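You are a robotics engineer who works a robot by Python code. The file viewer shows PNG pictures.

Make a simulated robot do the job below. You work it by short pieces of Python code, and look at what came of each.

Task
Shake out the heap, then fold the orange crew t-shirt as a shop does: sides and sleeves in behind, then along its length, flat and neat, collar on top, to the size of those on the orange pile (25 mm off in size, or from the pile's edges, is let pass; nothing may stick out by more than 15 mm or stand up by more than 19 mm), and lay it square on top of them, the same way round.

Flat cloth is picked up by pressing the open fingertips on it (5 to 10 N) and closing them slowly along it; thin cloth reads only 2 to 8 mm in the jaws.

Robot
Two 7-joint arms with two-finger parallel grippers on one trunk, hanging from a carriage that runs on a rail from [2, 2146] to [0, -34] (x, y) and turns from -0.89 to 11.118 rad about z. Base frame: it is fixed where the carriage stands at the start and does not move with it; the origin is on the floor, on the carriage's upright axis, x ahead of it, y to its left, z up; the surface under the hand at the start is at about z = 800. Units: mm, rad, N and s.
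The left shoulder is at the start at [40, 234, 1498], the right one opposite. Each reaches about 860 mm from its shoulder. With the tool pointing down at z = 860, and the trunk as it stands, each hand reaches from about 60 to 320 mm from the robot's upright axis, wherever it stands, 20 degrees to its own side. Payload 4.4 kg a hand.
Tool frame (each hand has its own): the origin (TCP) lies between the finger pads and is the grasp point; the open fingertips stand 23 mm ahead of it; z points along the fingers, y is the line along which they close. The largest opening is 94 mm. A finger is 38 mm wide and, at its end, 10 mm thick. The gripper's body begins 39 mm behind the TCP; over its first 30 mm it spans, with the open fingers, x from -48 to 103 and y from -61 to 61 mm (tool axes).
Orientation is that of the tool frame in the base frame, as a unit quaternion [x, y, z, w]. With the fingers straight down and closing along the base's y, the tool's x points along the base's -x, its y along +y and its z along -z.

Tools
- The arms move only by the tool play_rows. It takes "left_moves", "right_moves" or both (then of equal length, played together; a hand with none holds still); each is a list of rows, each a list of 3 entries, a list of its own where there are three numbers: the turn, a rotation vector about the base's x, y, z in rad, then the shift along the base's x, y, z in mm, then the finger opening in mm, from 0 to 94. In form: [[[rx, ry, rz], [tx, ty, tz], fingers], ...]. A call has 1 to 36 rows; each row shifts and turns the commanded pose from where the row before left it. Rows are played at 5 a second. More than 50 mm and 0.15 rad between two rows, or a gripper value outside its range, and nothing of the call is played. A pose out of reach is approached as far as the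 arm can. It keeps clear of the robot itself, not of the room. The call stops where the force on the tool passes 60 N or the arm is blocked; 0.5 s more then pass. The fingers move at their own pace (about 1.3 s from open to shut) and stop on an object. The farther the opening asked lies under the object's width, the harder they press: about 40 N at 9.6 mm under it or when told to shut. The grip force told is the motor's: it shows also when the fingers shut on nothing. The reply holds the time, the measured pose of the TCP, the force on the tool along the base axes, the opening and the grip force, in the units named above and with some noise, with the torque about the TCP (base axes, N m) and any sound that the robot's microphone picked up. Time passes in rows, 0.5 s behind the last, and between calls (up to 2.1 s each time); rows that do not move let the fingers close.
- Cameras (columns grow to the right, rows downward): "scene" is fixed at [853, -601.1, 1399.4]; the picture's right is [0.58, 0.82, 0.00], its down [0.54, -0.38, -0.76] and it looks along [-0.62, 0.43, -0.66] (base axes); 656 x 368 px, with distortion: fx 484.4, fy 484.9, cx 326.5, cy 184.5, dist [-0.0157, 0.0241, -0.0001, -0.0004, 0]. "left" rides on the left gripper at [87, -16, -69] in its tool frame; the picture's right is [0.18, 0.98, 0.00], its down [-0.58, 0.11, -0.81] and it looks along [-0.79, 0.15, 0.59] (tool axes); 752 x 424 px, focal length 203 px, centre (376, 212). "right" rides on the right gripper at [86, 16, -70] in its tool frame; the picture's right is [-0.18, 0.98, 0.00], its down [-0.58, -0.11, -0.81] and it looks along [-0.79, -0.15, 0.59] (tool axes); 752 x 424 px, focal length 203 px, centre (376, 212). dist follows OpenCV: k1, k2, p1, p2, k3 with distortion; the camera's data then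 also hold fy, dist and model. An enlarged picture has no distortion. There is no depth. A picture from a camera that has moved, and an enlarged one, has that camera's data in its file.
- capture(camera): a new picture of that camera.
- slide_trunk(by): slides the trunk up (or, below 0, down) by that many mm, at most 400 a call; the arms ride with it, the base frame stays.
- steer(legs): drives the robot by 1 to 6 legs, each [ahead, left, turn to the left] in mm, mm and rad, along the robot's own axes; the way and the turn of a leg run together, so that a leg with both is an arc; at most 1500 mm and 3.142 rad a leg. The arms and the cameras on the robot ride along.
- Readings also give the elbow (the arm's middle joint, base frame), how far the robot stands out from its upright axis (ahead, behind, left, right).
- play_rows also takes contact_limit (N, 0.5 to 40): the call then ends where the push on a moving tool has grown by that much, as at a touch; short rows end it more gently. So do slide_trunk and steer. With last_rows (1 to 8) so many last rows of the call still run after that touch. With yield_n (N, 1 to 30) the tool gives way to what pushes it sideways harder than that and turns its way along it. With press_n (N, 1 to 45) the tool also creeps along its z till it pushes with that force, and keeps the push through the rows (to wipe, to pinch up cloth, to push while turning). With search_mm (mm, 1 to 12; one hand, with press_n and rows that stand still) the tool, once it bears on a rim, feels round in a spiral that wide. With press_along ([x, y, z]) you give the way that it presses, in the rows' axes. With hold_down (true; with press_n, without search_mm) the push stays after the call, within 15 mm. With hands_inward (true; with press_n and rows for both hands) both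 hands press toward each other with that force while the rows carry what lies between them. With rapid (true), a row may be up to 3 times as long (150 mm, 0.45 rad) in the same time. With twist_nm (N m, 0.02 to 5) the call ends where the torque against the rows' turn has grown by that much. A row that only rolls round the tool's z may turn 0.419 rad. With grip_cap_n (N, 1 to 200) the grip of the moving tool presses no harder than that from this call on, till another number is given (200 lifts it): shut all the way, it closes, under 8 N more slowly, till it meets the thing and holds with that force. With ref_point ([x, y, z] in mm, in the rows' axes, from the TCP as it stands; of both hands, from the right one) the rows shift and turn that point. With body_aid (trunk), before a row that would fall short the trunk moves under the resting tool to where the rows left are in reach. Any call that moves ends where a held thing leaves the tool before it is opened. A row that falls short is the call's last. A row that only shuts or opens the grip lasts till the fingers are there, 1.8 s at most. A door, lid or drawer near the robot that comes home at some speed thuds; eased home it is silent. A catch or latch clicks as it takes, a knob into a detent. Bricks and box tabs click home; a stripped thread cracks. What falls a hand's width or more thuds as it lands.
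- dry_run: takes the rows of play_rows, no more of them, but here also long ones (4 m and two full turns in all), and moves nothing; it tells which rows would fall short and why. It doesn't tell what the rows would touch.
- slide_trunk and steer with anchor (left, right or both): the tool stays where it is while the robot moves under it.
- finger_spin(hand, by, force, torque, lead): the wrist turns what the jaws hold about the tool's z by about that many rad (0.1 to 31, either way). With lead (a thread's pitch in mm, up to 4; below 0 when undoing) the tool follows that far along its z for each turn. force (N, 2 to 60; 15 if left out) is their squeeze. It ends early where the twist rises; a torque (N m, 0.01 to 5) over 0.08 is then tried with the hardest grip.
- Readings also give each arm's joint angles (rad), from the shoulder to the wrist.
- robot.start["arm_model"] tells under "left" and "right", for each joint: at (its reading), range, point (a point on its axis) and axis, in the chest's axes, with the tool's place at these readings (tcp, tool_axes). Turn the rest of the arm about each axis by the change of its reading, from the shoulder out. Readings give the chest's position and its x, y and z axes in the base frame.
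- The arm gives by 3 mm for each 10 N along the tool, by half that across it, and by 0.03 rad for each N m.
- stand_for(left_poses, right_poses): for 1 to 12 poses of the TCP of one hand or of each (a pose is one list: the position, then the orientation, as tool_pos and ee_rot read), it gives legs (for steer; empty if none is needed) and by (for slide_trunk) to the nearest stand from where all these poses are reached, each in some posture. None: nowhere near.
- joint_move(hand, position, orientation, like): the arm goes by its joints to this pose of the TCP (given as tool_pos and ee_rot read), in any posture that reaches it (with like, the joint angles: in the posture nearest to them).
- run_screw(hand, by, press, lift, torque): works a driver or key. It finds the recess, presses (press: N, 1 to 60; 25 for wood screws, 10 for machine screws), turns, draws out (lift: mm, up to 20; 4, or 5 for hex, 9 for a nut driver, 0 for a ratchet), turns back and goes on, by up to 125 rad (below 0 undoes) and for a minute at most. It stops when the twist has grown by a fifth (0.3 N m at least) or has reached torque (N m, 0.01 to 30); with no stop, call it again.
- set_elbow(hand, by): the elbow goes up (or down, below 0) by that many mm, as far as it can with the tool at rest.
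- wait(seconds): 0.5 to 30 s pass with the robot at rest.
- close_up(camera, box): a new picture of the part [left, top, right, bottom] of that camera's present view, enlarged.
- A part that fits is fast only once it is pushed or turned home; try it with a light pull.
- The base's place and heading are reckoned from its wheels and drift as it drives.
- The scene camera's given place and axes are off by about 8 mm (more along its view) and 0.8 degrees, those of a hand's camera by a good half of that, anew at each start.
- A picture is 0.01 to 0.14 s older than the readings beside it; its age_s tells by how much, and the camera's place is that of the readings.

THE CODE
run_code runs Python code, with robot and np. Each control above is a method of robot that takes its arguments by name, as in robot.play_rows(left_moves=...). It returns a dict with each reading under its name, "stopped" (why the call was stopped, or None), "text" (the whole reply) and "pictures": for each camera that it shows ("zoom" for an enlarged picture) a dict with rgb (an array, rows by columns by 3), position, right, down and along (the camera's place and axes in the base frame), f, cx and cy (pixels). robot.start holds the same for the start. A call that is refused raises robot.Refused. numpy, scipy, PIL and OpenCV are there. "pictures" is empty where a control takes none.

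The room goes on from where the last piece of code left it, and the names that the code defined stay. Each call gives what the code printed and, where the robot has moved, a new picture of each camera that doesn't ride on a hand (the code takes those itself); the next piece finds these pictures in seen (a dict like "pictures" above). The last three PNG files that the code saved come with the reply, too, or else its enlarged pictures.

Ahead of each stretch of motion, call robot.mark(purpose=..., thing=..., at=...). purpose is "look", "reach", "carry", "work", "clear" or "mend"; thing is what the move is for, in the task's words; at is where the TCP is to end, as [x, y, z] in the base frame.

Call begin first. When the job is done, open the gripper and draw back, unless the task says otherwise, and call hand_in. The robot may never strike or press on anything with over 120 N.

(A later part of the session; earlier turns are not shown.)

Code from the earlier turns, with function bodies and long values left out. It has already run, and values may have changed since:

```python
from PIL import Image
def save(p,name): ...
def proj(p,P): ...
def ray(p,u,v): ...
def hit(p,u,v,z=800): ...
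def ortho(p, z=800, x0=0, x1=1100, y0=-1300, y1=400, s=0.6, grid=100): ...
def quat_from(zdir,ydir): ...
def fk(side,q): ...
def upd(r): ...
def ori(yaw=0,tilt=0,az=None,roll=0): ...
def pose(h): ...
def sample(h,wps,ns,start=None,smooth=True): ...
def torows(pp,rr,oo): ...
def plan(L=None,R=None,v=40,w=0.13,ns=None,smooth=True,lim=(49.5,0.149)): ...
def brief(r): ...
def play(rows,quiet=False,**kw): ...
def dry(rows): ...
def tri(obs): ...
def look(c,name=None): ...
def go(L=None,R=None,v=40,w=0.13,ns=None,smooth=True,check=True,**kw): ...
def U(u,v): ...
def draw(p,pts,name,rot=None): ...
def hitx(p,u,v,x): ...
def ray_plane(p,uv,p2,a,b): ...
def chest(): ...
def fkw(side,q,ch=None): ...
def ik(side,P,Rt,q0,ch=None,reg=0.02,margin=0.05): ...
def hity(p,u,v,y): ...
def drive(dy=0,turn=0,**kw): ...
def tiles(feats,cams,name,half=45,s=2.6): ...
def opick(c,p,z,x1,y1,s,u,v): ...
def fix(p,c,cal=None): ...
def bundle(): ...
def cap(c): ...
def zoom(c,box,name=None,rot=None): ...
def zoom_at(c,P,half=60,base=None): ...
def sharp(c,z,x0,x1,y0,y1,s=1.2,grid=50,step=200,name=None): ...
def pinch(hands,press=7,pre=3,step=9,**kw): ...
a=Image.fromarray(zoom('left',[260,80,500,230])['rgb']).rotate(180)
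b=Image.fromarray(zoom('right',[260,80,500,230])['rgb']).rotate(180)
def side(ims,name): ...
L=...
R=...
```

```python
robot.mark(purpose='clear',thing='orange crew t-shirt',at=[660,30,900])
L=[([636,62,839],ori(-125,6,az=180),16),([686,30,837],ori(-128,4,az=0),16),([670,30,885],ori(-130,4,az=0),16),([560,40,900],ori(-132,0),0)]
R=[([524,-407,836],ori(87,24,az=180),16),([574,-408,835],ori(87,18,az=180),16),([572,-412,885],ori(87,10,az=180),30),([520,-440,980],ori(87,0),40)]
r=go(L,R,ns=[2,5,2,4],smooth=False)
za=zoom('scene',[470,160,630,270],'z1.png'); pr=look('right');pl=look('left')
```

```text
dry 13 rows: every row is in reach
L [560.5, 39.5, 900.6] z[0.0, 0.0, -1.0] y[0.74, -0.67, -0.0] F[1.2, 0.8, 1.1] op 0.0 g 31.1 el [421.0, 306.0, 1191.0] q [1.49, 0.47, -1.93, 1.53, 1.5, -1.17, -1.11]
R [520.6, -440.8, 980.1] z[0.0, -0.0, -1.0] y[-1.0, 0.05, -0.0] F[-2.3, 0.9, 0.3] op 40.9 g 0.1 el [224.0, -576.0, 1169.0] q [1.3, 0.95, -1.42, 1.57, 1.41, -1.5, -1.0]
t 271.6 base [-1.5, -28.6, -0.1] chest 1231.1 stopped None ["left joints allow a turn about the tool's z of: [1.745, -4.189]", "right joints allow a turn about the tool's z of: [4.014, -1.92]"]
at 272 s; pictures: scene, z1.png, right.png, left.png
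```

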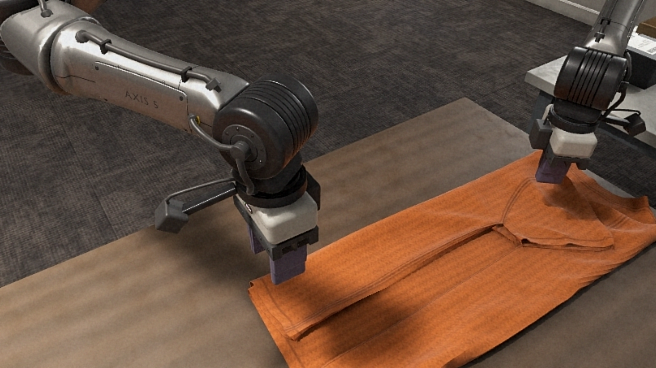

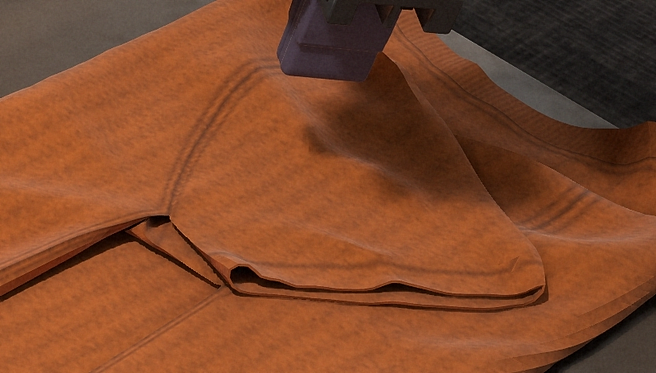

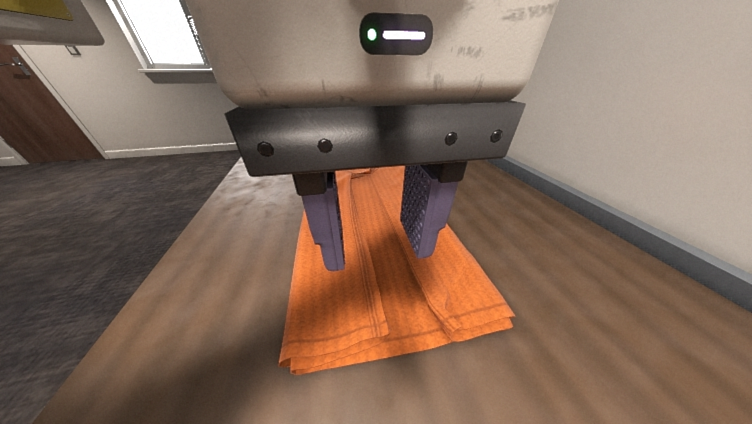

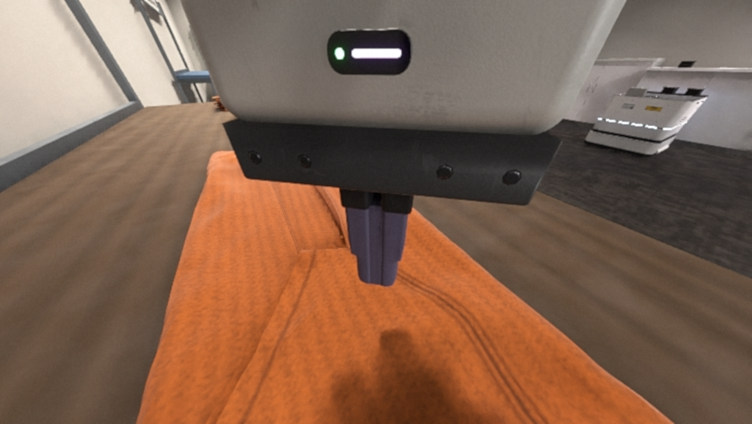

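```python
strip_r=sharp('right',808,350,800,-500,-100,s=1.6,name='oright.png')
robot.mark(purpose='reach',thing='orange pile (its near corner)',at=[414,-992,880])
r=go(L=[([520,-60,1120],ori(-140,0),40)],R=[([430,-690,1180],ori(40,40,az=-50),0)],v=45)
r=drive(turn=0.33)
r=upd(robot.slide_trunk(by=-210)); brief(r)
rows=plan(R=[([395,-950,935],ori(23,60,az=-67),0)]); dry(rows)
```

```text
dry 9 rows: every row is in reach
L [519.7, -60.1, 1120.1] z[0.0, -0.0, -1.0] y[0.64, -0.77, 0.0] F[-0.3, 1.1, 2.3] op 39.5 g 0.1 el [426.0, 252.0, 1310.0] q [1.8, 0.32, -1.74, 1.63, 1.78, -1.46, -1.07]
R [429.6, -690.1, 1179.9] z[0.41, -0.49, -0.77] y[-0.49, 0.59, -0.64] F[-0.9, -1.2, -1.4] op 0.0 g 28.5 el [45.0, -643.0, 1233.0] q [1.44, 1.48, -1.23, 1.78, 1.0, -1.44, -0.52]
t 273.9 base [-1.5, -28.6, -0.1] chest 1230.6 stopped None ["left joints allow a turn about the tool's z of: [1.92, -4.538]", "right joints allow a turn about the tool's z of: [3.491, -2.443]"]
L [500.6, 109.7, 1120.3] z[0.0, -0.0, -1.0] y[0.86, -0.52, 0.0] F[1.2, 1.3, 0.9] op 39.5 g 0.0 el [311.0, 376.0, 1310.0] q [1.8, 0.32, -1.74, 1.63, 1.78, -1.46, -1.07]
R [620.3, -515.0, 1180.0] z[0.55, -0.33, -0.77] y[-0.66, 0.39, -0.64] F[-0.3, -2.0, -0.5] op 0.0 g 29.1 el [242.0, -595.0, 1233.0] q [1.44, 1.48, -1.23, 1.78, 1.0, -1.44, -0.53]
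t 275.4 base [-0.2, -31.7, 0.232] chest 1230.7 stopped None []
L [501.0, 110.5, 911.6] z[0.0, -0.0, -1.0] y[0.86, -0.52, 0.0] F[0.8, 1.4, 2.1] op 39.5 g 0.1 el [310.0, 376.0, 1100.0] q [1.81, 0.32, -1.74, 1.63, 1.79, -1.47, -1.07]
R [620.8, -514.1, 970.6] z[0.55, -0.33, -0.77] y[-0.66, 0.39, -0.64] F[0.0, -0.3, 0.6] op 0.0 g 29.0 el [242.0, -595.0, 1023.0] q [1.48, 1.48, -1.26, 1.78, 1.0, -1.44, -0.53]
t 278.5 base [-0.2, -31.7, 0.233] chest 1019.2 stopped None []
dry 13 rows: every row is in reach
at 278 s; pictures: scene, oright.png
```

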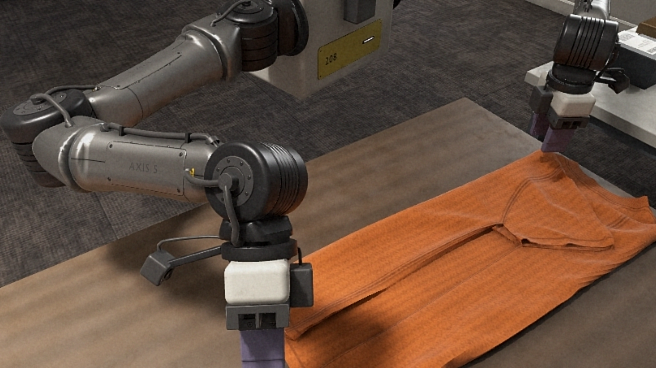

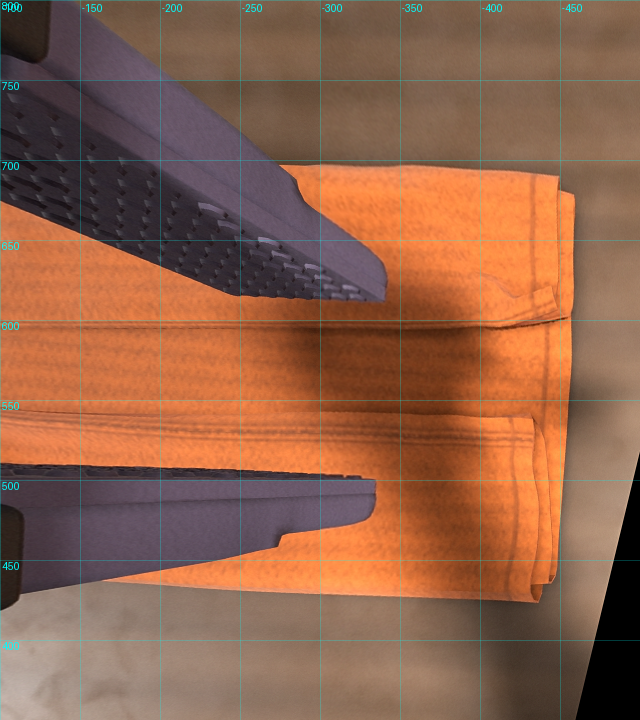

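```python
r=go(R=[([470,-780,985],ori(35,52,az=-55),0),([395,-950,935],ori(23,60,az=-67),0)],v=40)
pr=look('right')
sharp('right',852,280,780,-1350,-880,s=1.5,step=160,name='oright.png')
```

```text
dry 13 rows: every row is in reach
L [500.7, 110.5, 910.3] z[0.0, -0.0, -1.0] y[0.86, -0.52, 0.0] F[-0.3, -0.7, 1.6] op 39.5 g 0.1 el [311.0, 376.0, 1100.0] q [1.8, 0.32, -1.74, 1.63, 1.78, -1.46, -1.07]
R [394.6, -950.1, 934.7] z[0.34, -0.8, -0.5] y[-0.19, 0.46, -0.87] F[-3.3, -2.2, 1.2] op 0.0 g 29.6 el [79.0, -625.0, 1035.0] q [1.45, 1.93, -1.55, 1.15, 0.81, -0.74, -0.54]
t 281.5 base [-0.3, -31.7, 0.233] chest 1021.2 stopped None ["right joints allow a turn about the tool's z of: [4.189, -6.283]"]
at 281 s; pictures: scene, right.png, oright.png
```

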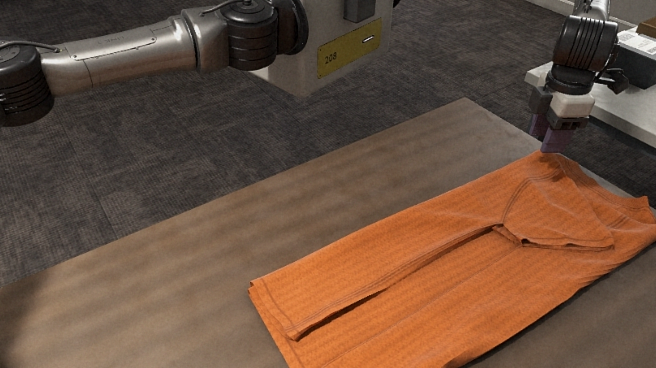

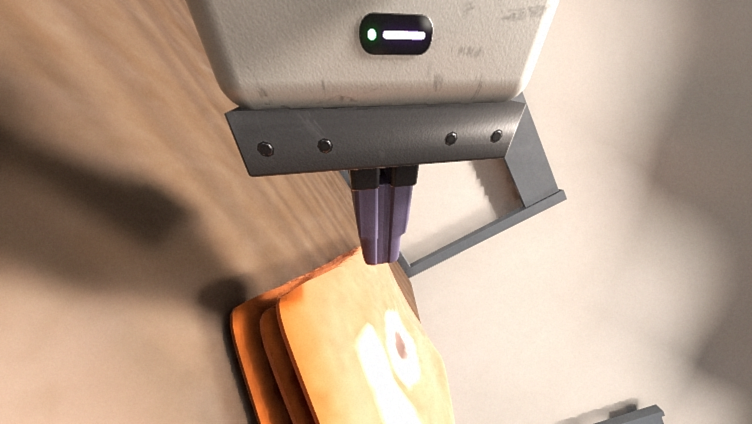

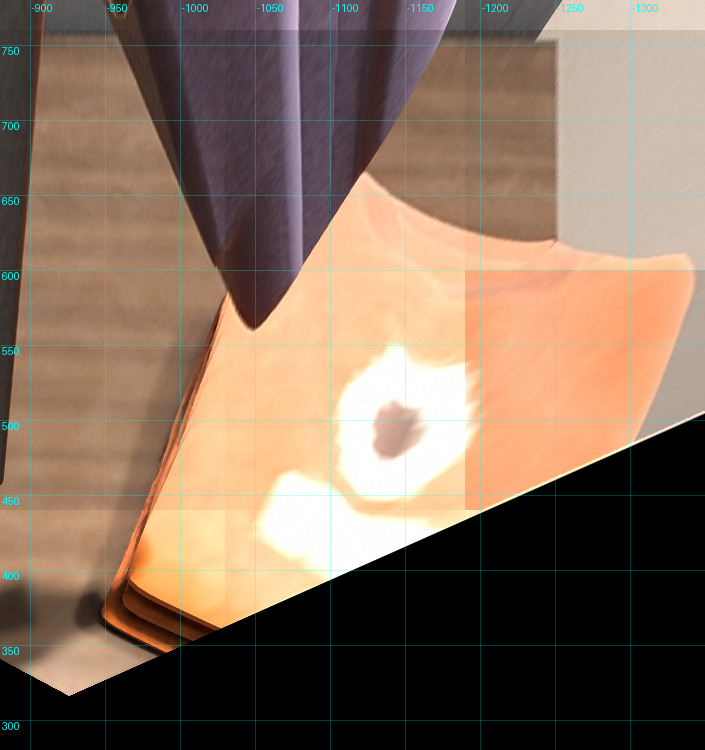

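```python
r=go(R=[([407,-994,895],None)],v=25)
r=go(R=[([407,-994,860],None)],v=4,contact_limit=6)
r=upd(robot.wait(seconds=0.5)); brief(r)
pA=cap('right'); Image.fromarray(pA['rgb']).rotate(180).save('right.png')
```

```text
dry 3 rows: every row is in reach
L [500.4, 110.6, 910.3] z[0.0, -0.0, -1.0] y[0.86, -0.52, 0.0] F[-0.1, 0.3, 2.4] op 39.5 g 0.1 el [311.0, 376.0, 1100.0] q [1.8, 0.32, -1.74, 1.63, 1.78, -1.46, -1.07]
R [407.0, -993.6, 894.2] z[0.33, -0.8, -0.5] y[-0.2, 0.46, -0.87] F[-3.3, -2.5, 1.0] op 0.0 g 29.0 el [138.0, -623.0, 1023.0] q [1.43, 1.77, -1.7, 0.8, 0.99, -0.53, -0.65]
t 282.6 base [-0.2, -31.6, 0.233] chest 1021.2 stopped None ["right joints allow a turn about the tool's z of: [4.189, -2.443]"]
dry 9 rows: every row is in reach
L [500.6, 110.5, 910.2] z[0.0, -0.0, -1.0] y[0.86, -0.52, 0.0] F[0.1, -0.3, 1.8] op 39.5 g 0.0 el [311.0, 376.0, 1100.0] q [1.8, 0.32, -1.74, 1.63, 1.78, -1.46, -1.07]
R [407.1, -993.7, 878.3] z[0.33, -0.8, -0.5] y[-0.2, 0.46, -0.87] F[-4.1, -3.0, 3.5] op 0.0 g 28.9 el [142.0, -622.0, 1021.0] q [1.42, 1.76, -1.76, 0.79, 1.0, -0.49, -0.59]
t 284.4 base [-0.2, -31.7, 0.233] chest 1021.1 stopped stopped in row 6 (right hand): the force on the tool changed by as much as was asked; the commanded pose now lies on the row's line, as far along as the tool got ["right joints allow a turn about the tool's z of: [4.189, -2.443]", "stopped in row 6 (right hand): the force on the tool changed by as much as was asked; the commanded pose now lies on the row's line, as far along as the tool got"]
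L [500.6, 110.6, 910.3] z[0.0, -0.0, -1.0] y[0.86, -0.52, 0.0] F[0.2, -0.2, 1.8] op 39.5 g 0.1 el [311.0, 376.0, 1100.0] q [1.8, 0.32, -1.74, 1.63, 1.78, -1.46, -1.07]
R [406.5, -994.4, 878.4] z[0.34, -0.8, -0.5] y[-0.19, 0.46, -0.87] F[-3.9, -3.6, 3.3] op 0.0 g 29.3 el [142.0, -622.0, 1021.0] q [1.42, 1.75, -1.76, 0.79, 1.0, -0.49, -0.59]
t 284.9 base [-0.3, -31.7, 0.233] chest 1021.2 stopped None []
at 285 s; pictures: scene, right.png
```

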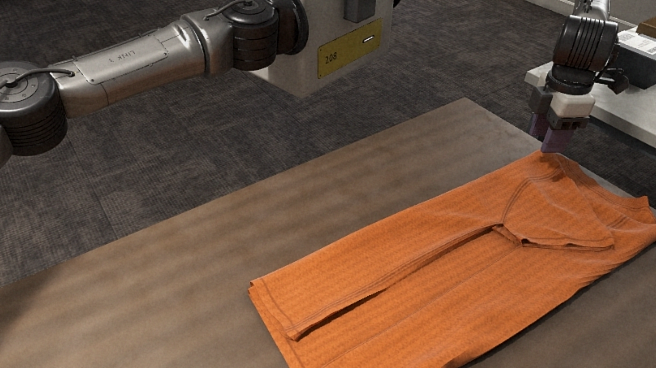

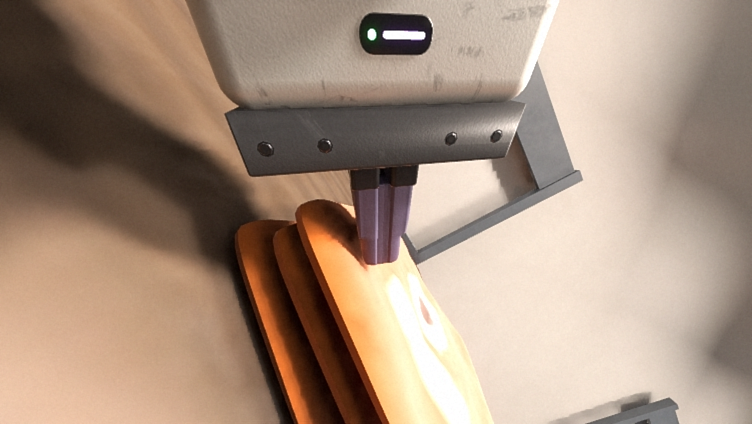

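```python
robot.mark(purpose='work',thing='orange pile (light pull toward the robot)',at=[399,-976,877])
pA=zoom('right',[330,0,600,240])
rows={'right':[[[0,0,0],[0,0,0],0]]*2+[[[0,0,0],[-0.39*4,0.92*4,0],0]]*5}
r=play(rows,press_n=6,press_along=[0,0,-1])
pB=zoom('right',[330,0,600,240])
side([Image.fromarray(pA['rgb']).rotate(180).resize((564,318)),Image.fromarray(pB['rgb']).rotate(180).resize((564,318))],'z1.png')
side([ortho(p,800,300,500,-1150,-900,2,50) for p in (pA,pB)],'o1.png')
```

```text
L [500.7, 110.2, 910.2] z[0.0, -0.0, -1.0] y[0.86, -0.52, 0.0] F[0.5, -0.1, 1.8] op 39.5 g 0.0 el [311.0, 376.0, 1100.0] q [1.8, 0.32, -1.74, 1.63, 1.78, -1.46, -1.07]
R [398.8, -976.5, 876.7] z[0.34, -0.8, -0.5] y[-0.19, 0.46, -0.87] F[-1.7, -3.5, 2.5] op 0.0 g 29.2 el [114.0, -625.0, 1027.0] q [1.41, 1.83, -1.74, 0.96, 0.86, -0.55, -0.44]
t 286.6 base [-0.2, -31.7, 0.233] chest 1021.2 stopped None ["right joints allow a turn about the tool's z of: [4.189, -6.283]"]
at 287 s; pictures: scene, z1.png, o1.png
```

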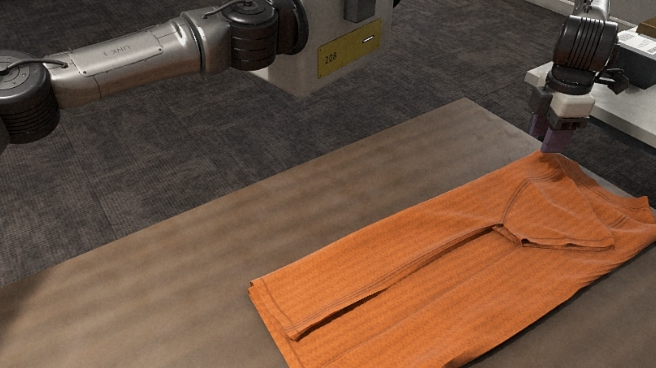

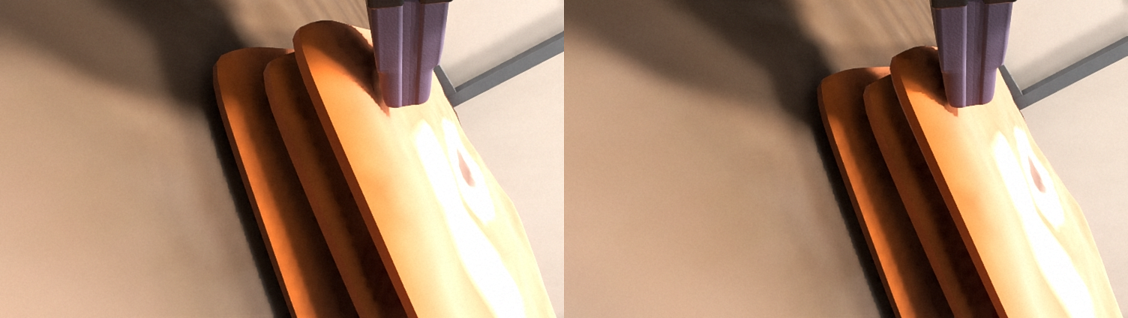

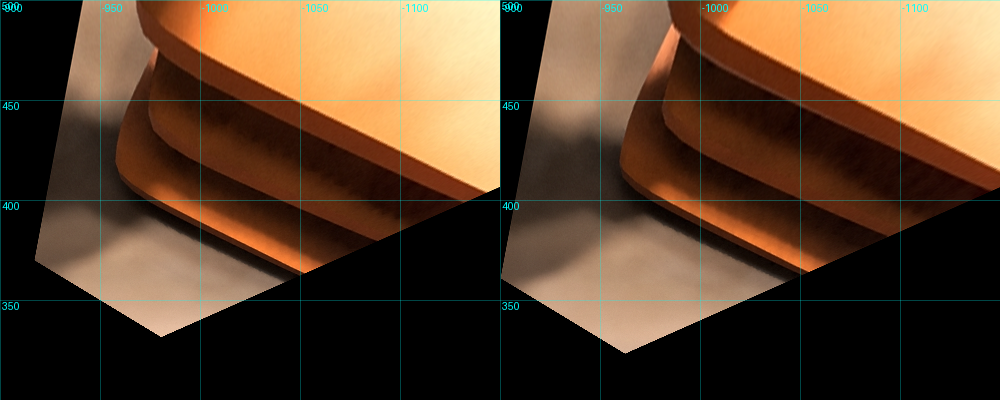

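```python
UU=np.array([0.936,-0.352,0]);WW=np.array([-0.352,-0.936,0])
robot.mark(purpose='work',thing='orange pile (gentle nudge: does it slide?)',at=[420,-957,850])
r=go(R=[([408,-958,890],None),([429,-930,878],None),([429.5,-931,851],None)],v=20)
pA=zoom('right',[330,0,600,240])
p,_=pose('right')
r=go(R=[(p+WW*32,None)],v=2,contact_limit=10)
r=upd(robot.wait(seconds=0.5)); brief(r)
pB=zoom('right',[330,0,600,240])
side([Image.fromarray(pA['rgb']).rotate(180).resize((564,318)),Image.fromarray(pB['rgb']).rotate(180).resize((564,318))],'z1.png')
side([ortho(p,800,300,500,-1150,-900,2,50) for p in (pA,pB)],'o1.png')
```

```text
dry 6 rows: every row is in reach
L [500.6, 110.8, 910.3] z[0.0, -0.0, -1.0] y[0.86, -0.52, 0.0] F[0.4, -0.1, 1.8] op 39.5 g 0.0 el [311.0, 376.0, 1100.0] q [1.8, 0.32, -1.74, 1.63, 1.78, -1.46, -1.07]
R [429.7, -930.3, 850.2] z[0.34, -0.8, -0.5] y[-0.2, 0.46, -0.87] F[-2.0, -2.3, 5.2] op 0.0 g 29.5 el [117.0, -625.0, 1026.0] q [1.39, 1.82, -1.77, 1.13, 0.66, -0.64, -0.17]
t 288.2 base [-0.3, -31.6, 0.233] chest 1021.2 stopped None ["right joints allow a turn about the tool's z of: [4.014, -5.934]"]
dry 16 rows: every row is in reach
L [500.8, 110.9, 910.4] z[0.0, -0.0, -1.0] y[0.86, -0.52, 0.0] F[0.5, -0.2, 1.9] op 39.5 g 0.0 el [311.0, 376.0, 1100.0] q [1.8, 0.32, -1.74, 1.63, 1.78, -1.46, -1.07]
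R [418.4, -959.5, 851.3] z[0.34, -0.8, -0.5] y[-0.19, 0.46, -0.87] F[-4.1, 0.0, 3.5] op 0.0 g 28.9 el [128.0, -624.0, 1025.0] q [1.37, 1.79, -1.78, 0.98, 0.78, -0.54, -0.27]
t 291.7 base [-0.3, -31.6, 0.233] chest 1021.2 stopped None ["right joints allow a turn about the tool's z of: [4.014, -6.109]"]
L [500.7, 110.8, 910.3] z[0.0, -0.0, -1.0] y[0.86, -0.52, 0.0] F[0.4, -0.2, 1.8] op 39.5 g 0.1 el [311.0, 376.0, 1100.0] q [1.8, 0.32, -1.74, 1.63, 1.78, -1.46, -1.07]
R [418.4, -959.6, 851.1] z[0.33, -0.8, -0.5] y[-0.2, 0.46, -0.87] F[-4.2, -0.7, 3.6] op 0.0 g 28.7 el [128.0, -624.0, 1025.0] q [1.37, 1.79, -1.79, 0.98, 0.77, -0.54, -0.27]
t 292.2 base [-0.3, -31.7, 0.233] chest 1021.2 stopped None []
at 292 s; pictures: scene, z1.png, o1.png
```

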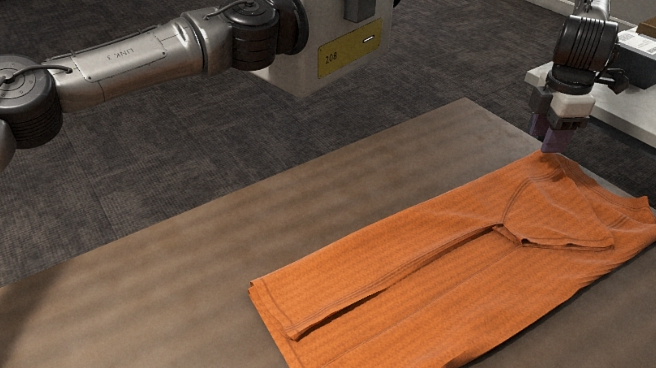

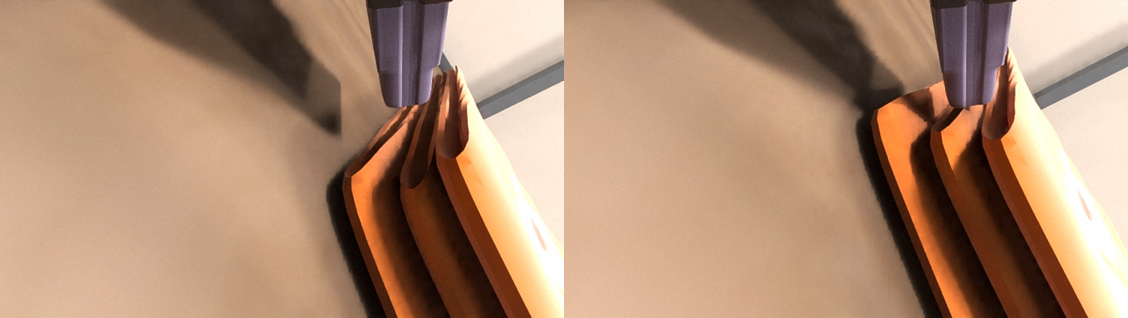

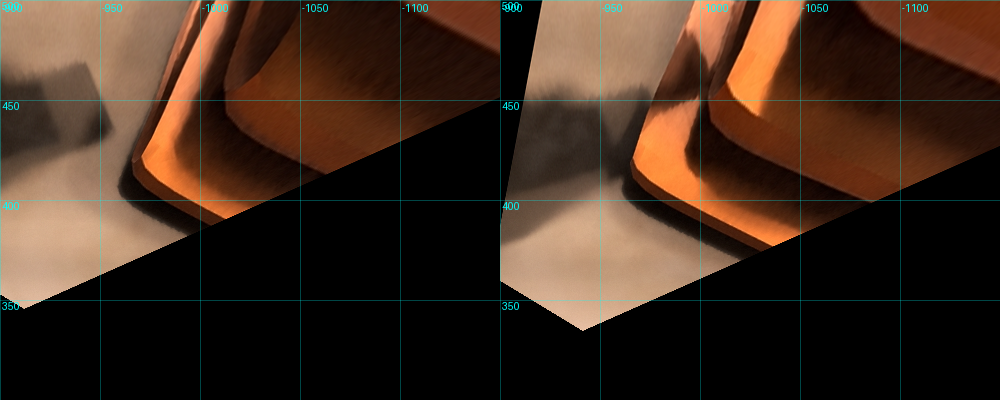

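```python
pA=pB
p,_=pose('right')
r=go(R=[(p+WW*14,None)],v=1.5,contact_limit=10)
r=upd(robot.wait(seconds=0.5)); brief(r)
pB=zoom('right',[330,0,600,240])
side([Image.fromarray(pA['rgb']).rotate(180).resize((564,318)),Image.fromarray(pB['rgb']).rotate(180).resize((564,318))],'z1.png')
side([ortho(p,800,300,500,-1150,-900,2,50) for p in (pA,pB)],'o1.png')
```

```text
dry 10 rows: every row is in reach
L [500.9, 110.8, 910.4] z[0.0, -0.0, -1.0] y[0.86, -0.52, 0.0] F[0.5, -0.2, 1.9] op 39.5 g 0.1 el [311.0, 376.0, 1100.0] q [1.8, 0.32, -1.74, 1.63, 1.78, -1.46, -1.07]
R [414.5, -972.3, 851.4] z[0.34, -0.8, -0.5] y[-0.19, 0.46, -0.87] F[-2.8, 0.1, 4.3] op 0.0 g 28.5 el [136.0, -623.0, 1024.0] q [1.35, 1.77, -1.8, 0.91, 0.84, -0.49, -0.32]
t 294.7 base [-0.2, -31.6, 0.233] chest 1021.2 stopped None ["right joints allow a turn about the tool's z of: [4.014, -6.109]"]
L [500.9, 110.8, 910.4] z[0.0, -0.0, -1.0] y[0.86, -0.52, 0.0] F[0.5, -0.1, 1.9] op 39.5 g 0.0 el [311.0, 376.0, 1100.0] q [1.8, 0.32, -1.74, 1.63, 1.78, -1.46, -1.07]
R [414.4, -972.4, 851.4] z[0.34, -0.8, -0.5] y[-0.19, 0.46, -0.87] F[-2.8, -0.2, 4.2] op 0.0 g 28.6 el [136.0, -623.0, 1024.0] q [1.35, 1.77, -1.8, 0.91, 0.84, -0.49, -0.33]
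t 295.2 base [-0.3, -31.6, 0.233] chest 1021.2 stopped None []
at 295 s; pictures: scene, z1.png, o1.png
```

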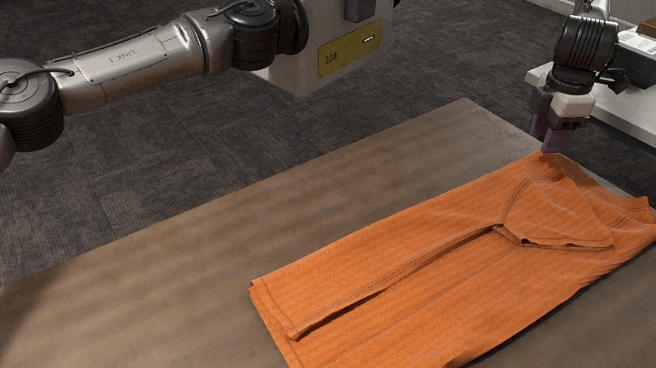

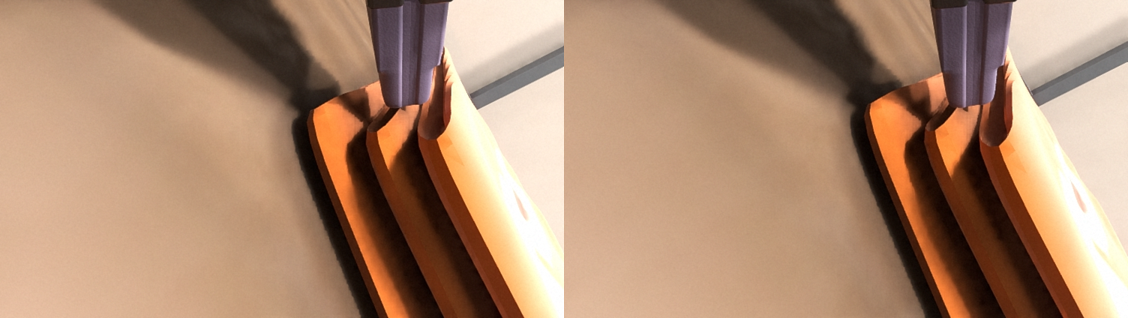

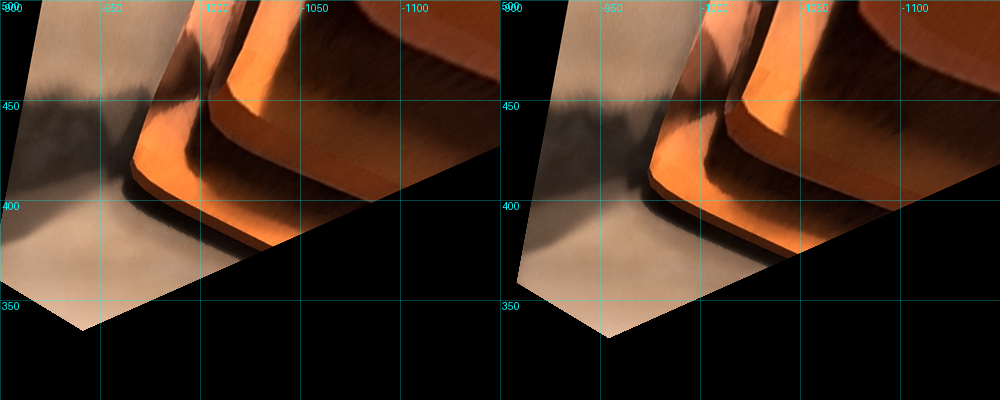

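```python
PILE0=dict(C=np.array([394,-965.]),u=UU[:2].copy())
robot.mark(purpose='carry',thing='orange pile (draw it into reach)',at=[392,-970,877])
r=go(R=[([419,-958,865],None),([412,-975,892],None),([403,-1001,890],None),([403,-1001,880],None)],v=15)
pA=zoom('right',[330,0,600,240])
rows={'right':[[[0,0,0],[0,0,0],0]]*3+[[[0,0,0],[-0.39*4,0.92*4,0],0]]*7}
r=play(rows,press_n=16,press_along=[0,0,-1])
pB=zoom('right',[330,0,600,240])
side([Image.fromarray(pA['rgb']).rotate(180).resize((564,318)),Image.fromarray(pB['rgb']).rotate(180).resize((564,318))],'z1.png')
side([ortho(p,800,300,500,-1150,-900,2,50) for p in (pA,pB)],'o1.png')
```

```text
dry 8 rows: every row is in reach
L [500.6, 110.8, 910.4] z[0.0, -0.0, -1.0] y[0.86, -0.52, 0.0] F[-0.7, -1.4, 1.6] op 39.5 g 0.0 el [311.0, 376.0, 1100.0] q [1.8, 0.32, -1.74, 1.63, 1.78, -1.46, -1.07]
R [402.0, -1002.1, 879.5] z[0.34, -0.8, -0.5] y[-0.19, 0.46, -0.87] F[-3.0, -4.5, 2.6] op 0.0 g 29.6 el [148.0, -621.0, 1022.0] q [1.38, 1.74, -1.75, 0.74, 1.09, -0.46, -0.65]
t 297.3 base [-0.3, -31.6, 0.233] chest 1021.2 stopped None ["right joints allow a turn about the tool's z of: [3.84, -2.443]"]
L [501.7, 107.9, 910.2] z[0.0, -0.0, -1.0] y[0.86, -0.52, 0.0] F[0.4, 0.5, 2.6] op 39.5 g 0.0 el [311.0, 376.0, 1100.0] q [1.8, 0.32, -1.74, 1.63, 1.78, -1.46, -1.07]
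R [392.0, -980.3, 870.9] z[0.34, -0.8, -0.49] y[-0.19, 0.45, -0.87] F[-0.2, -8.7, 12.5] op 0.0 g 28.4 el [111.0, -625.0, 1030.0] q [1.37, 1.84, -1.75, 0.96, 0.84, -0.51, -0.37]
t 299.7 base [-0.2, -31.7, 0.233] chest 1021.2 stopped None ["right joints allow a turn about the tool's z of: [4.189, -6.109]"]
at 300 s; pictures: scene, z1.png, o1.png
```

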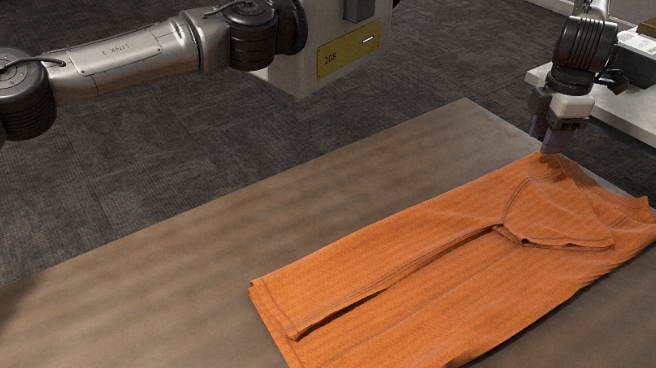

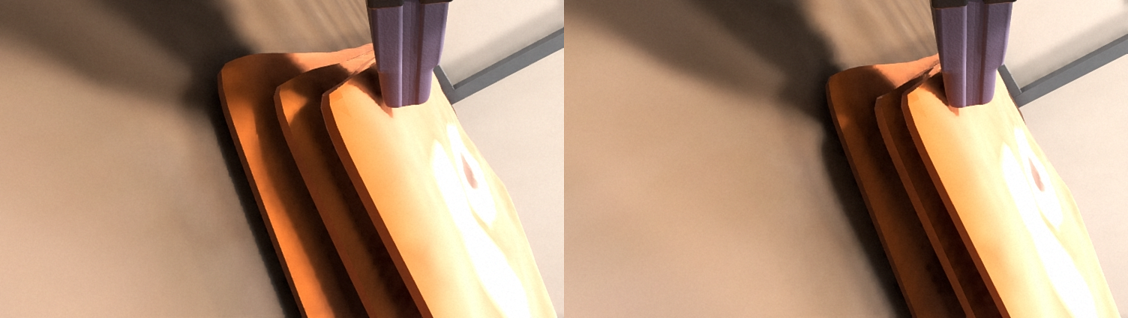

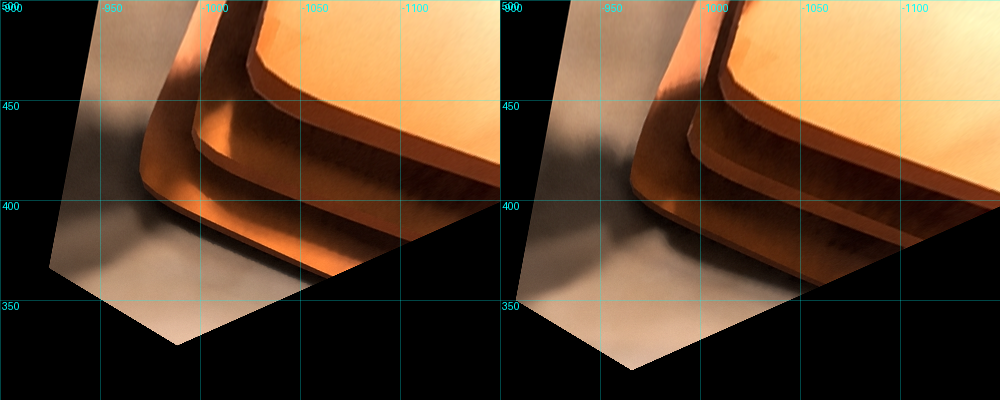

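```python
r=go(R=[([394,-978,890],None),([420,-915,945],ori(30,55,az=-62))],v=[15,25])
pr=look('right')
pC=zoom('right',[350,0,620,220],'z1.png')
sharp('right',852,280,780,-1350,-880,s=1.5,step=160,name='oright.png')
```

```text
dry 6 rows: every row is in reach
L [500.7, 110.7, 910.4] z[0.0, -0.0, -1.0] y[0.86, -0.52, 0.0] F[0.6, 0.2, 2.3] op 39.5 g 0.0 el [311.0, 376.0, 1100.0] q [1.8, 0.32, -1.74, 1.63, 1.78, -1.46, -1.07]
R [418.1, -910.6, 940.6] z[0.38, -0.72, -0.58] y[-0.3, 0.49, -0.82] F[-2.5, -2.6, 1.2] op 0.0 g 29.2 el [77.0, -624.0, 1055.0] q [1.3, 1.94, -1.43, 1.25, 0.97, -0.79, -0.64]
t 301.3 base [-0.3, -31.6, 0.233] chest 1021.1 stopped None ["right joints allow a turn about the tool's z of: [4.014, -6.283]"]
at 301 s; pictures: scene, right.png, z1.png, oright.png
```

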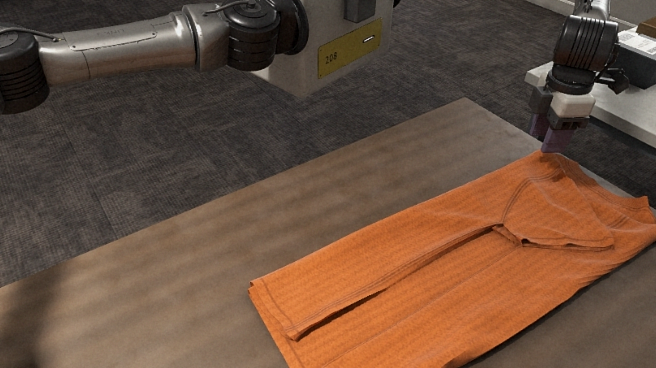

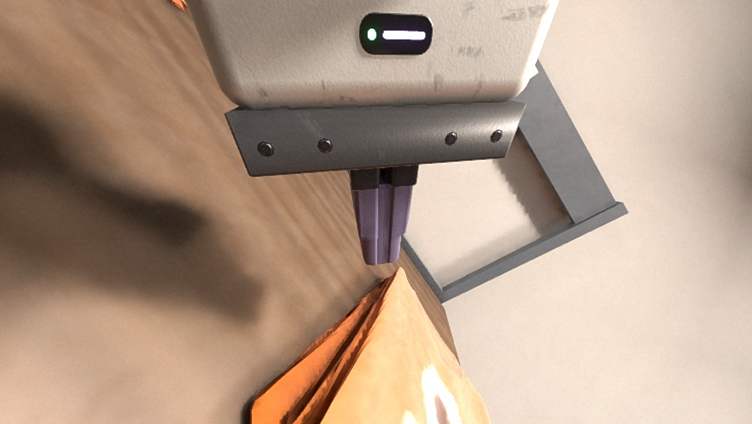

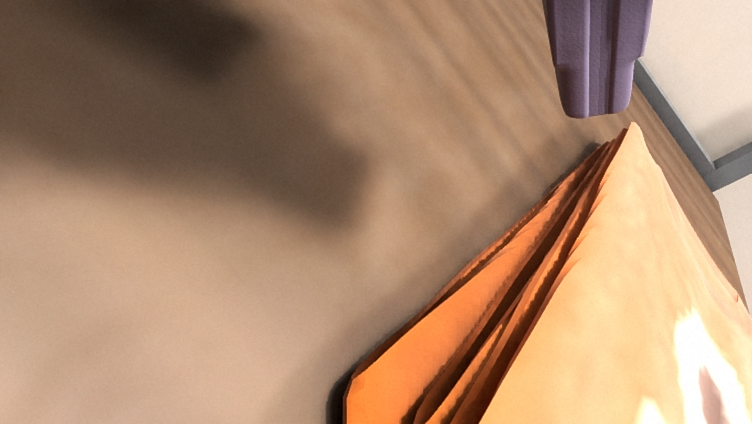

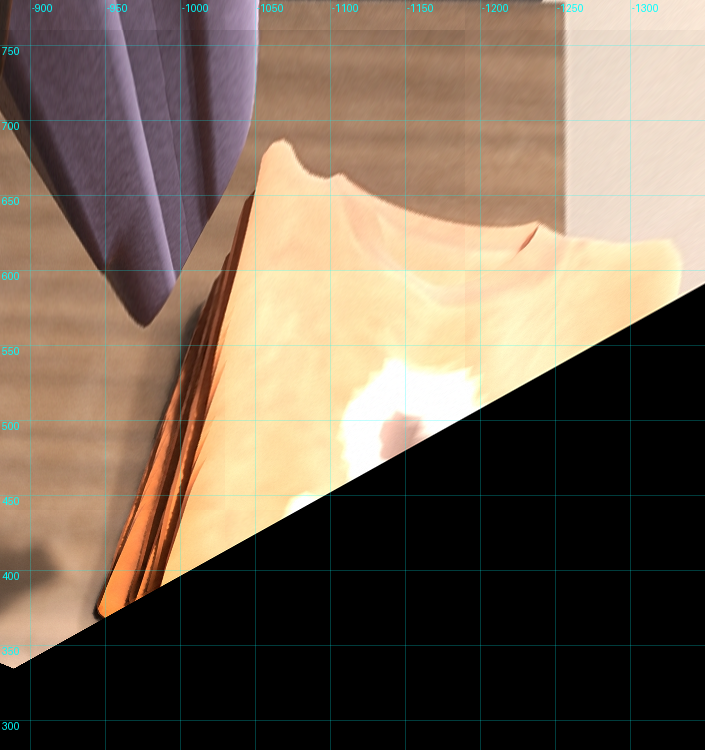

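```python
for z in (805,817): print(z,'bottom corner',hit(pC,*U(352,374),z),'bottom left edge',hit(pC,*U(440,305),z),hit(pC,*U(500,245),z))
for z in (817,826,836): print(z,'middle edge',hit(pC,*U(415,420),z),hit(pC,*U(500,305),z), hit(pC,*U(402,420),z))
for z in (836,850): print(z,'top edge',hit(pC,*U(450,420),z),hit(pC,*U(483,420),z))
print(tri([(pC,*U(352,374)),(pB,*U((830-564)/.75,80/.75))]))
side([sharp('right',z,350,560,-1060,-930,s=3,step=210,grid=10) for z in (812,830)],'o1.png')
```

```text
805 bottom corner [ 400.82 -964.35  805.  ] bottom left edge [ 439.93 -982.48  805.  ] [ 488.93 -999.06  805.  ]
817 bottom corner [ 394.23 -959.27  817.  ] bottom left edge [ 430.5  -976.09  817.  ] [ 475.94 -991.46  817.  ]
817 middle edge [ 398.36 -987.98  817.  ] [  452.57 -1004.91   817.  ] [ 395.77 -983.37  817.  ]
826 middle edge [ 393.18 -982.48  826.  ] [ 444.2  -998.42  826.  ] [ 390.74 -978.15  826.  ]
836 middle edge [ 387.42 -976.38  836.  ] [ 434.9 -991.2  836. ] [ 385.15 -972.34  836.  ]
836 top edge [ 394.09 -988.24  836.  ] [  401.25 -1000.97   836.  ]
850 top edge [ 385.33 -978.45  850.  ] [ 391.74 -989.85  850.  ]
(array([ 400.93, -964.83,  805.39]), [0.6156398887521776, 0.6156398887521484])
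at 301 s; pictures: o1.png
```

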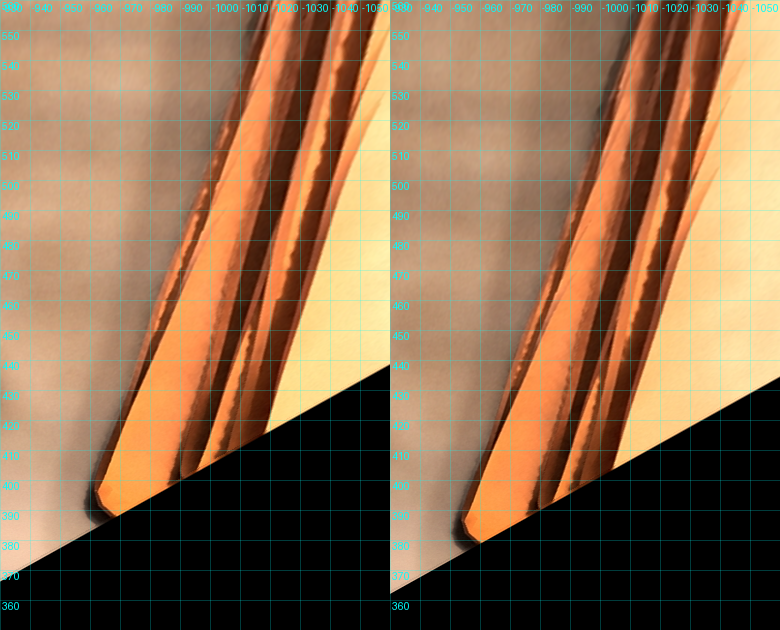

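```python
robot.mark(purpose='carry',thing='orange pile (draw it into reach by its bottom shirt)',at=[412,-932,838])
r=go(R=[([424,-952,880],ori(5,55,az=-85)),([424.2,-959,856],None),([424.2,-959.4,843],None)],v=[25,14,7])
pA=zoom('right',[330,0,600,240])
rows={'right':[[[0,0,0],[0,0,0],0]]*4+[[[0,0,0],[-0.39*4,0.92*4,0],0]]*8}
r=play(rows,press_n=14,press_along=[0,0,-1])
pB=zoom('right',[330,0,600,240])
side([Image.fromarray(pA['rgb']).rotate(180).resize((564,318)),Image.fromarray(pB['rgb']).rotate(180).resize((564,318))],'z1.png')
side([ortho(p,800,300,500,-1150,-900,2,50) for p in (pA,pB)],'o1.png')
```

```text
dry 8 rows: every row is in reach
L [500.6, 110.6, 910.3] z[0.0, -0.0, -1.0] y[0.86, -0.52, 0.0] F[1.0, 0.6, 1.5] op 39.5 g 0.1 el [311.0, 376.0, 1100.0] q [1.8, 0.32, -1.74, 1.63, 1.78, -1.46, -1.07]
R [425.1, -959.8, 843.2] z[0.07, -0.81, -0.58] y[-0.05, 0.58, -0.82] F[-4.3, -1.4, 4.6] op 0.0 g 29.2 el [179.0, -615.0, 1020.0] q [1.19, 1.66, -1.62, 0.83, 0.9, -0.81, -0.19]
t 303.3 base [-0.2, -31.7, 0.233] chest 1021.2 stopped None ["right joints allow a turn about the tool's z of: [3.142, -2.793]"]
L [500.5, 110.6, 910.3] z[0.0, -0.0, -1.0] y[0.86, -0.52, 0.0] F[1.2, 0.1, 0.7] op 39.5 g 0.0 el [311.0, 376.0, 1100.0] q [1.8, 0.32, -1.74, 1.63, 1.78, -1.46, -1.07]
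R [412.0, -929.8, 825.6] z[0.07, -0.81, -0.58] y[-0.05, 0.58, -0.82] F[-1.9, -3.0, 2.3] op 0.0 g 28.8 el [150.0, -621.0, 1032.0] q [1.15, 1.74, -1.65, 1.05, 0.81, -0.86, 0.0]
t 306.2 base [-0.3, -31.6, 0.233] chest 1021.1 stopped None ["right joints allow a turn about the tool's z of: [3.142, -2.967]"]
at 306 s; pictures: scene, z1.png, o1.png
```

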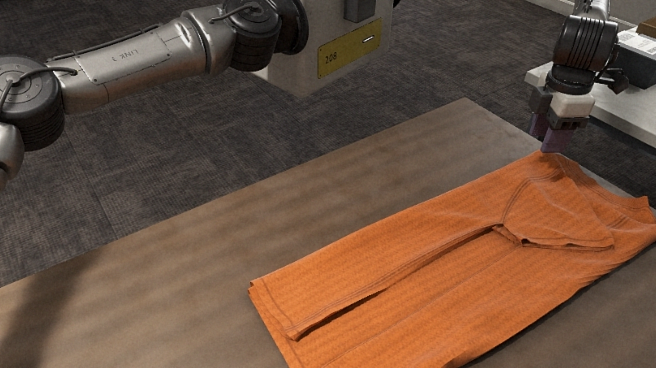

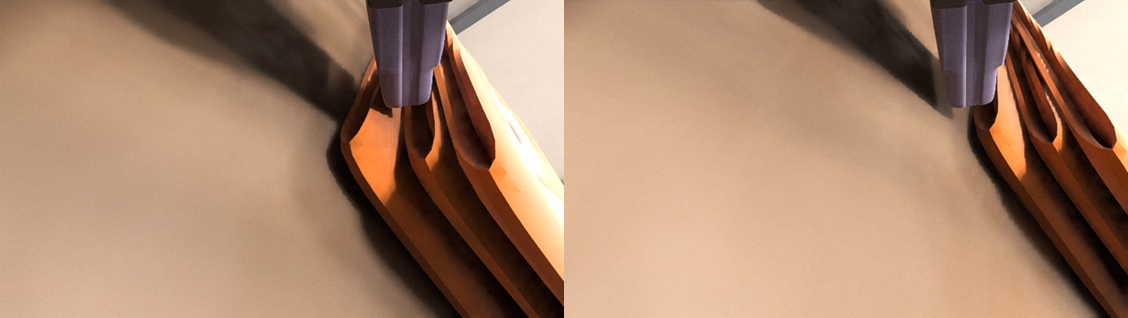

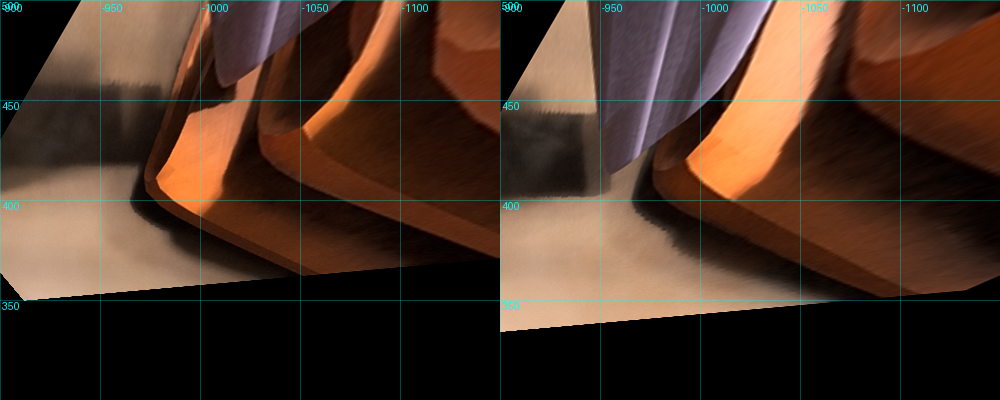

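```python
robot.mark(purpose='reach',thing='orange crew t-shirt (hem corners)',at=[462,-428,826])
r=go(R=[([412,-900,880],None),([420,-700,920],ori(0,25,az=-80),30),([440,-500,900],ori(-3,0),50)],v=[25,42,42])
r=upd(robot.slide_trunk(by=95)); brief(r)
r=drive(turn=-1.09,anchor='both')
rows=plan(L=[([620,-200,980],ori(-175,10,az=-30),50),([655,-425,885],ori(-183,22,az=-3),50)],R=[([450,-470,950],None),([462,-432,880],ori(-3,0),50)],v=40); dry(rows)
```

```text
dry 13 rows: every row is in reach
L [500.5, 110.3, 910.4] z[0.0, -0.0, -1.0] y[0.86, -0.52, 0.0] F[1.5, 0.2, 0.6] op 39.5 g 0.1 el [311.0, 376.0, 1100.0] q [1.8, 0.32, -1.74, 1.63, 1.79, -1.46, -1.07]
R [439.2, -499.9, 900.3] z[-0.0, -0.0, -1.0] y[0.05, 1.0, -0.0] F[-0.4, -3.4, 1.0] op 50.4 g 0.0 el [137.0, -622.0, 1039.0] q [1.36, 1.77, -1.27, 2.01, 1.65, -1.64, 0.53]
t 309.3 base [-0.2, -31.7, 0.233] chest 1020.5 stopped None ["right joints allow a turn about the tool's z of: [2.443, -3.491]"]
L [499.9, 110.7, 1004.4] z[0.0, -0.0, -1.0] y[0.86, -0.52, 0.0] F[1.2, -1.2, 1.0] op 39.5 g 0.1 el [311.0, 376.0, 1195.0] q [1.81, 0.32, -1.74, 1.63, 1.79, -1.46, -1.07]
R [439.6, -500.0, 994.0] z[-0.0, 0.0, -1.0] y[0.05, 1.0, -0.0] F[-1.6, -1.7, -1.4] op 50.4 g 0.0 el [138.0, -622.0, 1133.0] q [1.37, 1.77, -1.28, 2.01, 1.65, -1.64, 0.53]
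t 310.9 base [-0.3, -31.7, 0.233] chest 1115.5 stopped None []
L [498.9, 116.4, 1005.2] z[0.0, -0.0, -1.0] y[0.86, -0.51, 0.0] F[-0.6, -0.8, 1.8] op 39.5 g 0.2 el [401.0, 408.0, 1056.0] q [2.06, 1.97, -1.72, 2.44, 1.69, -1.91, -0.75]
R [445.5, -494.5, 994.5] z[0.0, -0.0, -1.0] y[0.04, 1.0, -0.0] F[-2.8, -1.3, -2.1] op 50.4 g 0.0 el [122.0, -478.0, 1113.0] q [1.55, 0.0, -1.36, 0.91, 1.42, -1.72, 0.08]
t 320.0 base [-2.0, -31.9, -0.844] chest 1115.1 stopped None []
dry 16 rows: every row is in reach
at 320 s; pictures: scene
```

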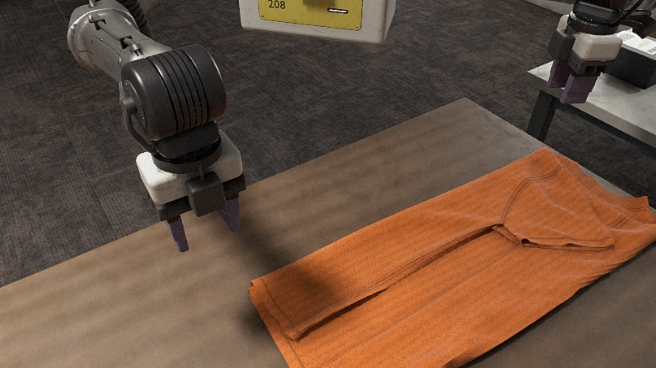

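```python
r=play(rows)
pl=look('left');pr=look('right')
side([sharp('left',806,560,760,-520,-340,s=2.5,step=200,grid=20),sharp('right',806,380,580,-520,-340,s=2.5,step=200,grid=20)],'o1.png')
```

```text
L [655.1, -424.4, 885.4] z[0.37, -0.02, -0.93] y[-0.05, -1.0, -0.0] F[-0.3, -0.7, 0.5] op 49.7 g 0.0 el [515.0, -113.0, 1107.0] q [1.57, 0.34, -1.87, 0.93, 1.36, -1.28, -1.67]
R [461.9, -431.7, 879.8] z[-0.0, -0.0, -1.0] y[0.05, 1.0, -0.0] F[-1.7, -1.0, -0.9] op 50.4 g 0.1 el [135.0, -453.0, 1046.0] q [1.37, -0.06, -1.42, 0.95, 1.31, -1.58, 0.21]
t 323.7 base [-2.1, -31.9, -0.844] chest 1115.6 stopped None ["left joints allow a turn about the tool's z of: [1.222, -4.712]", "right joints allow a turn about the tool's z of: [2.793, -3.142]"]
at 324 s; pictures: scene, left.png, right.png, o1.png
```

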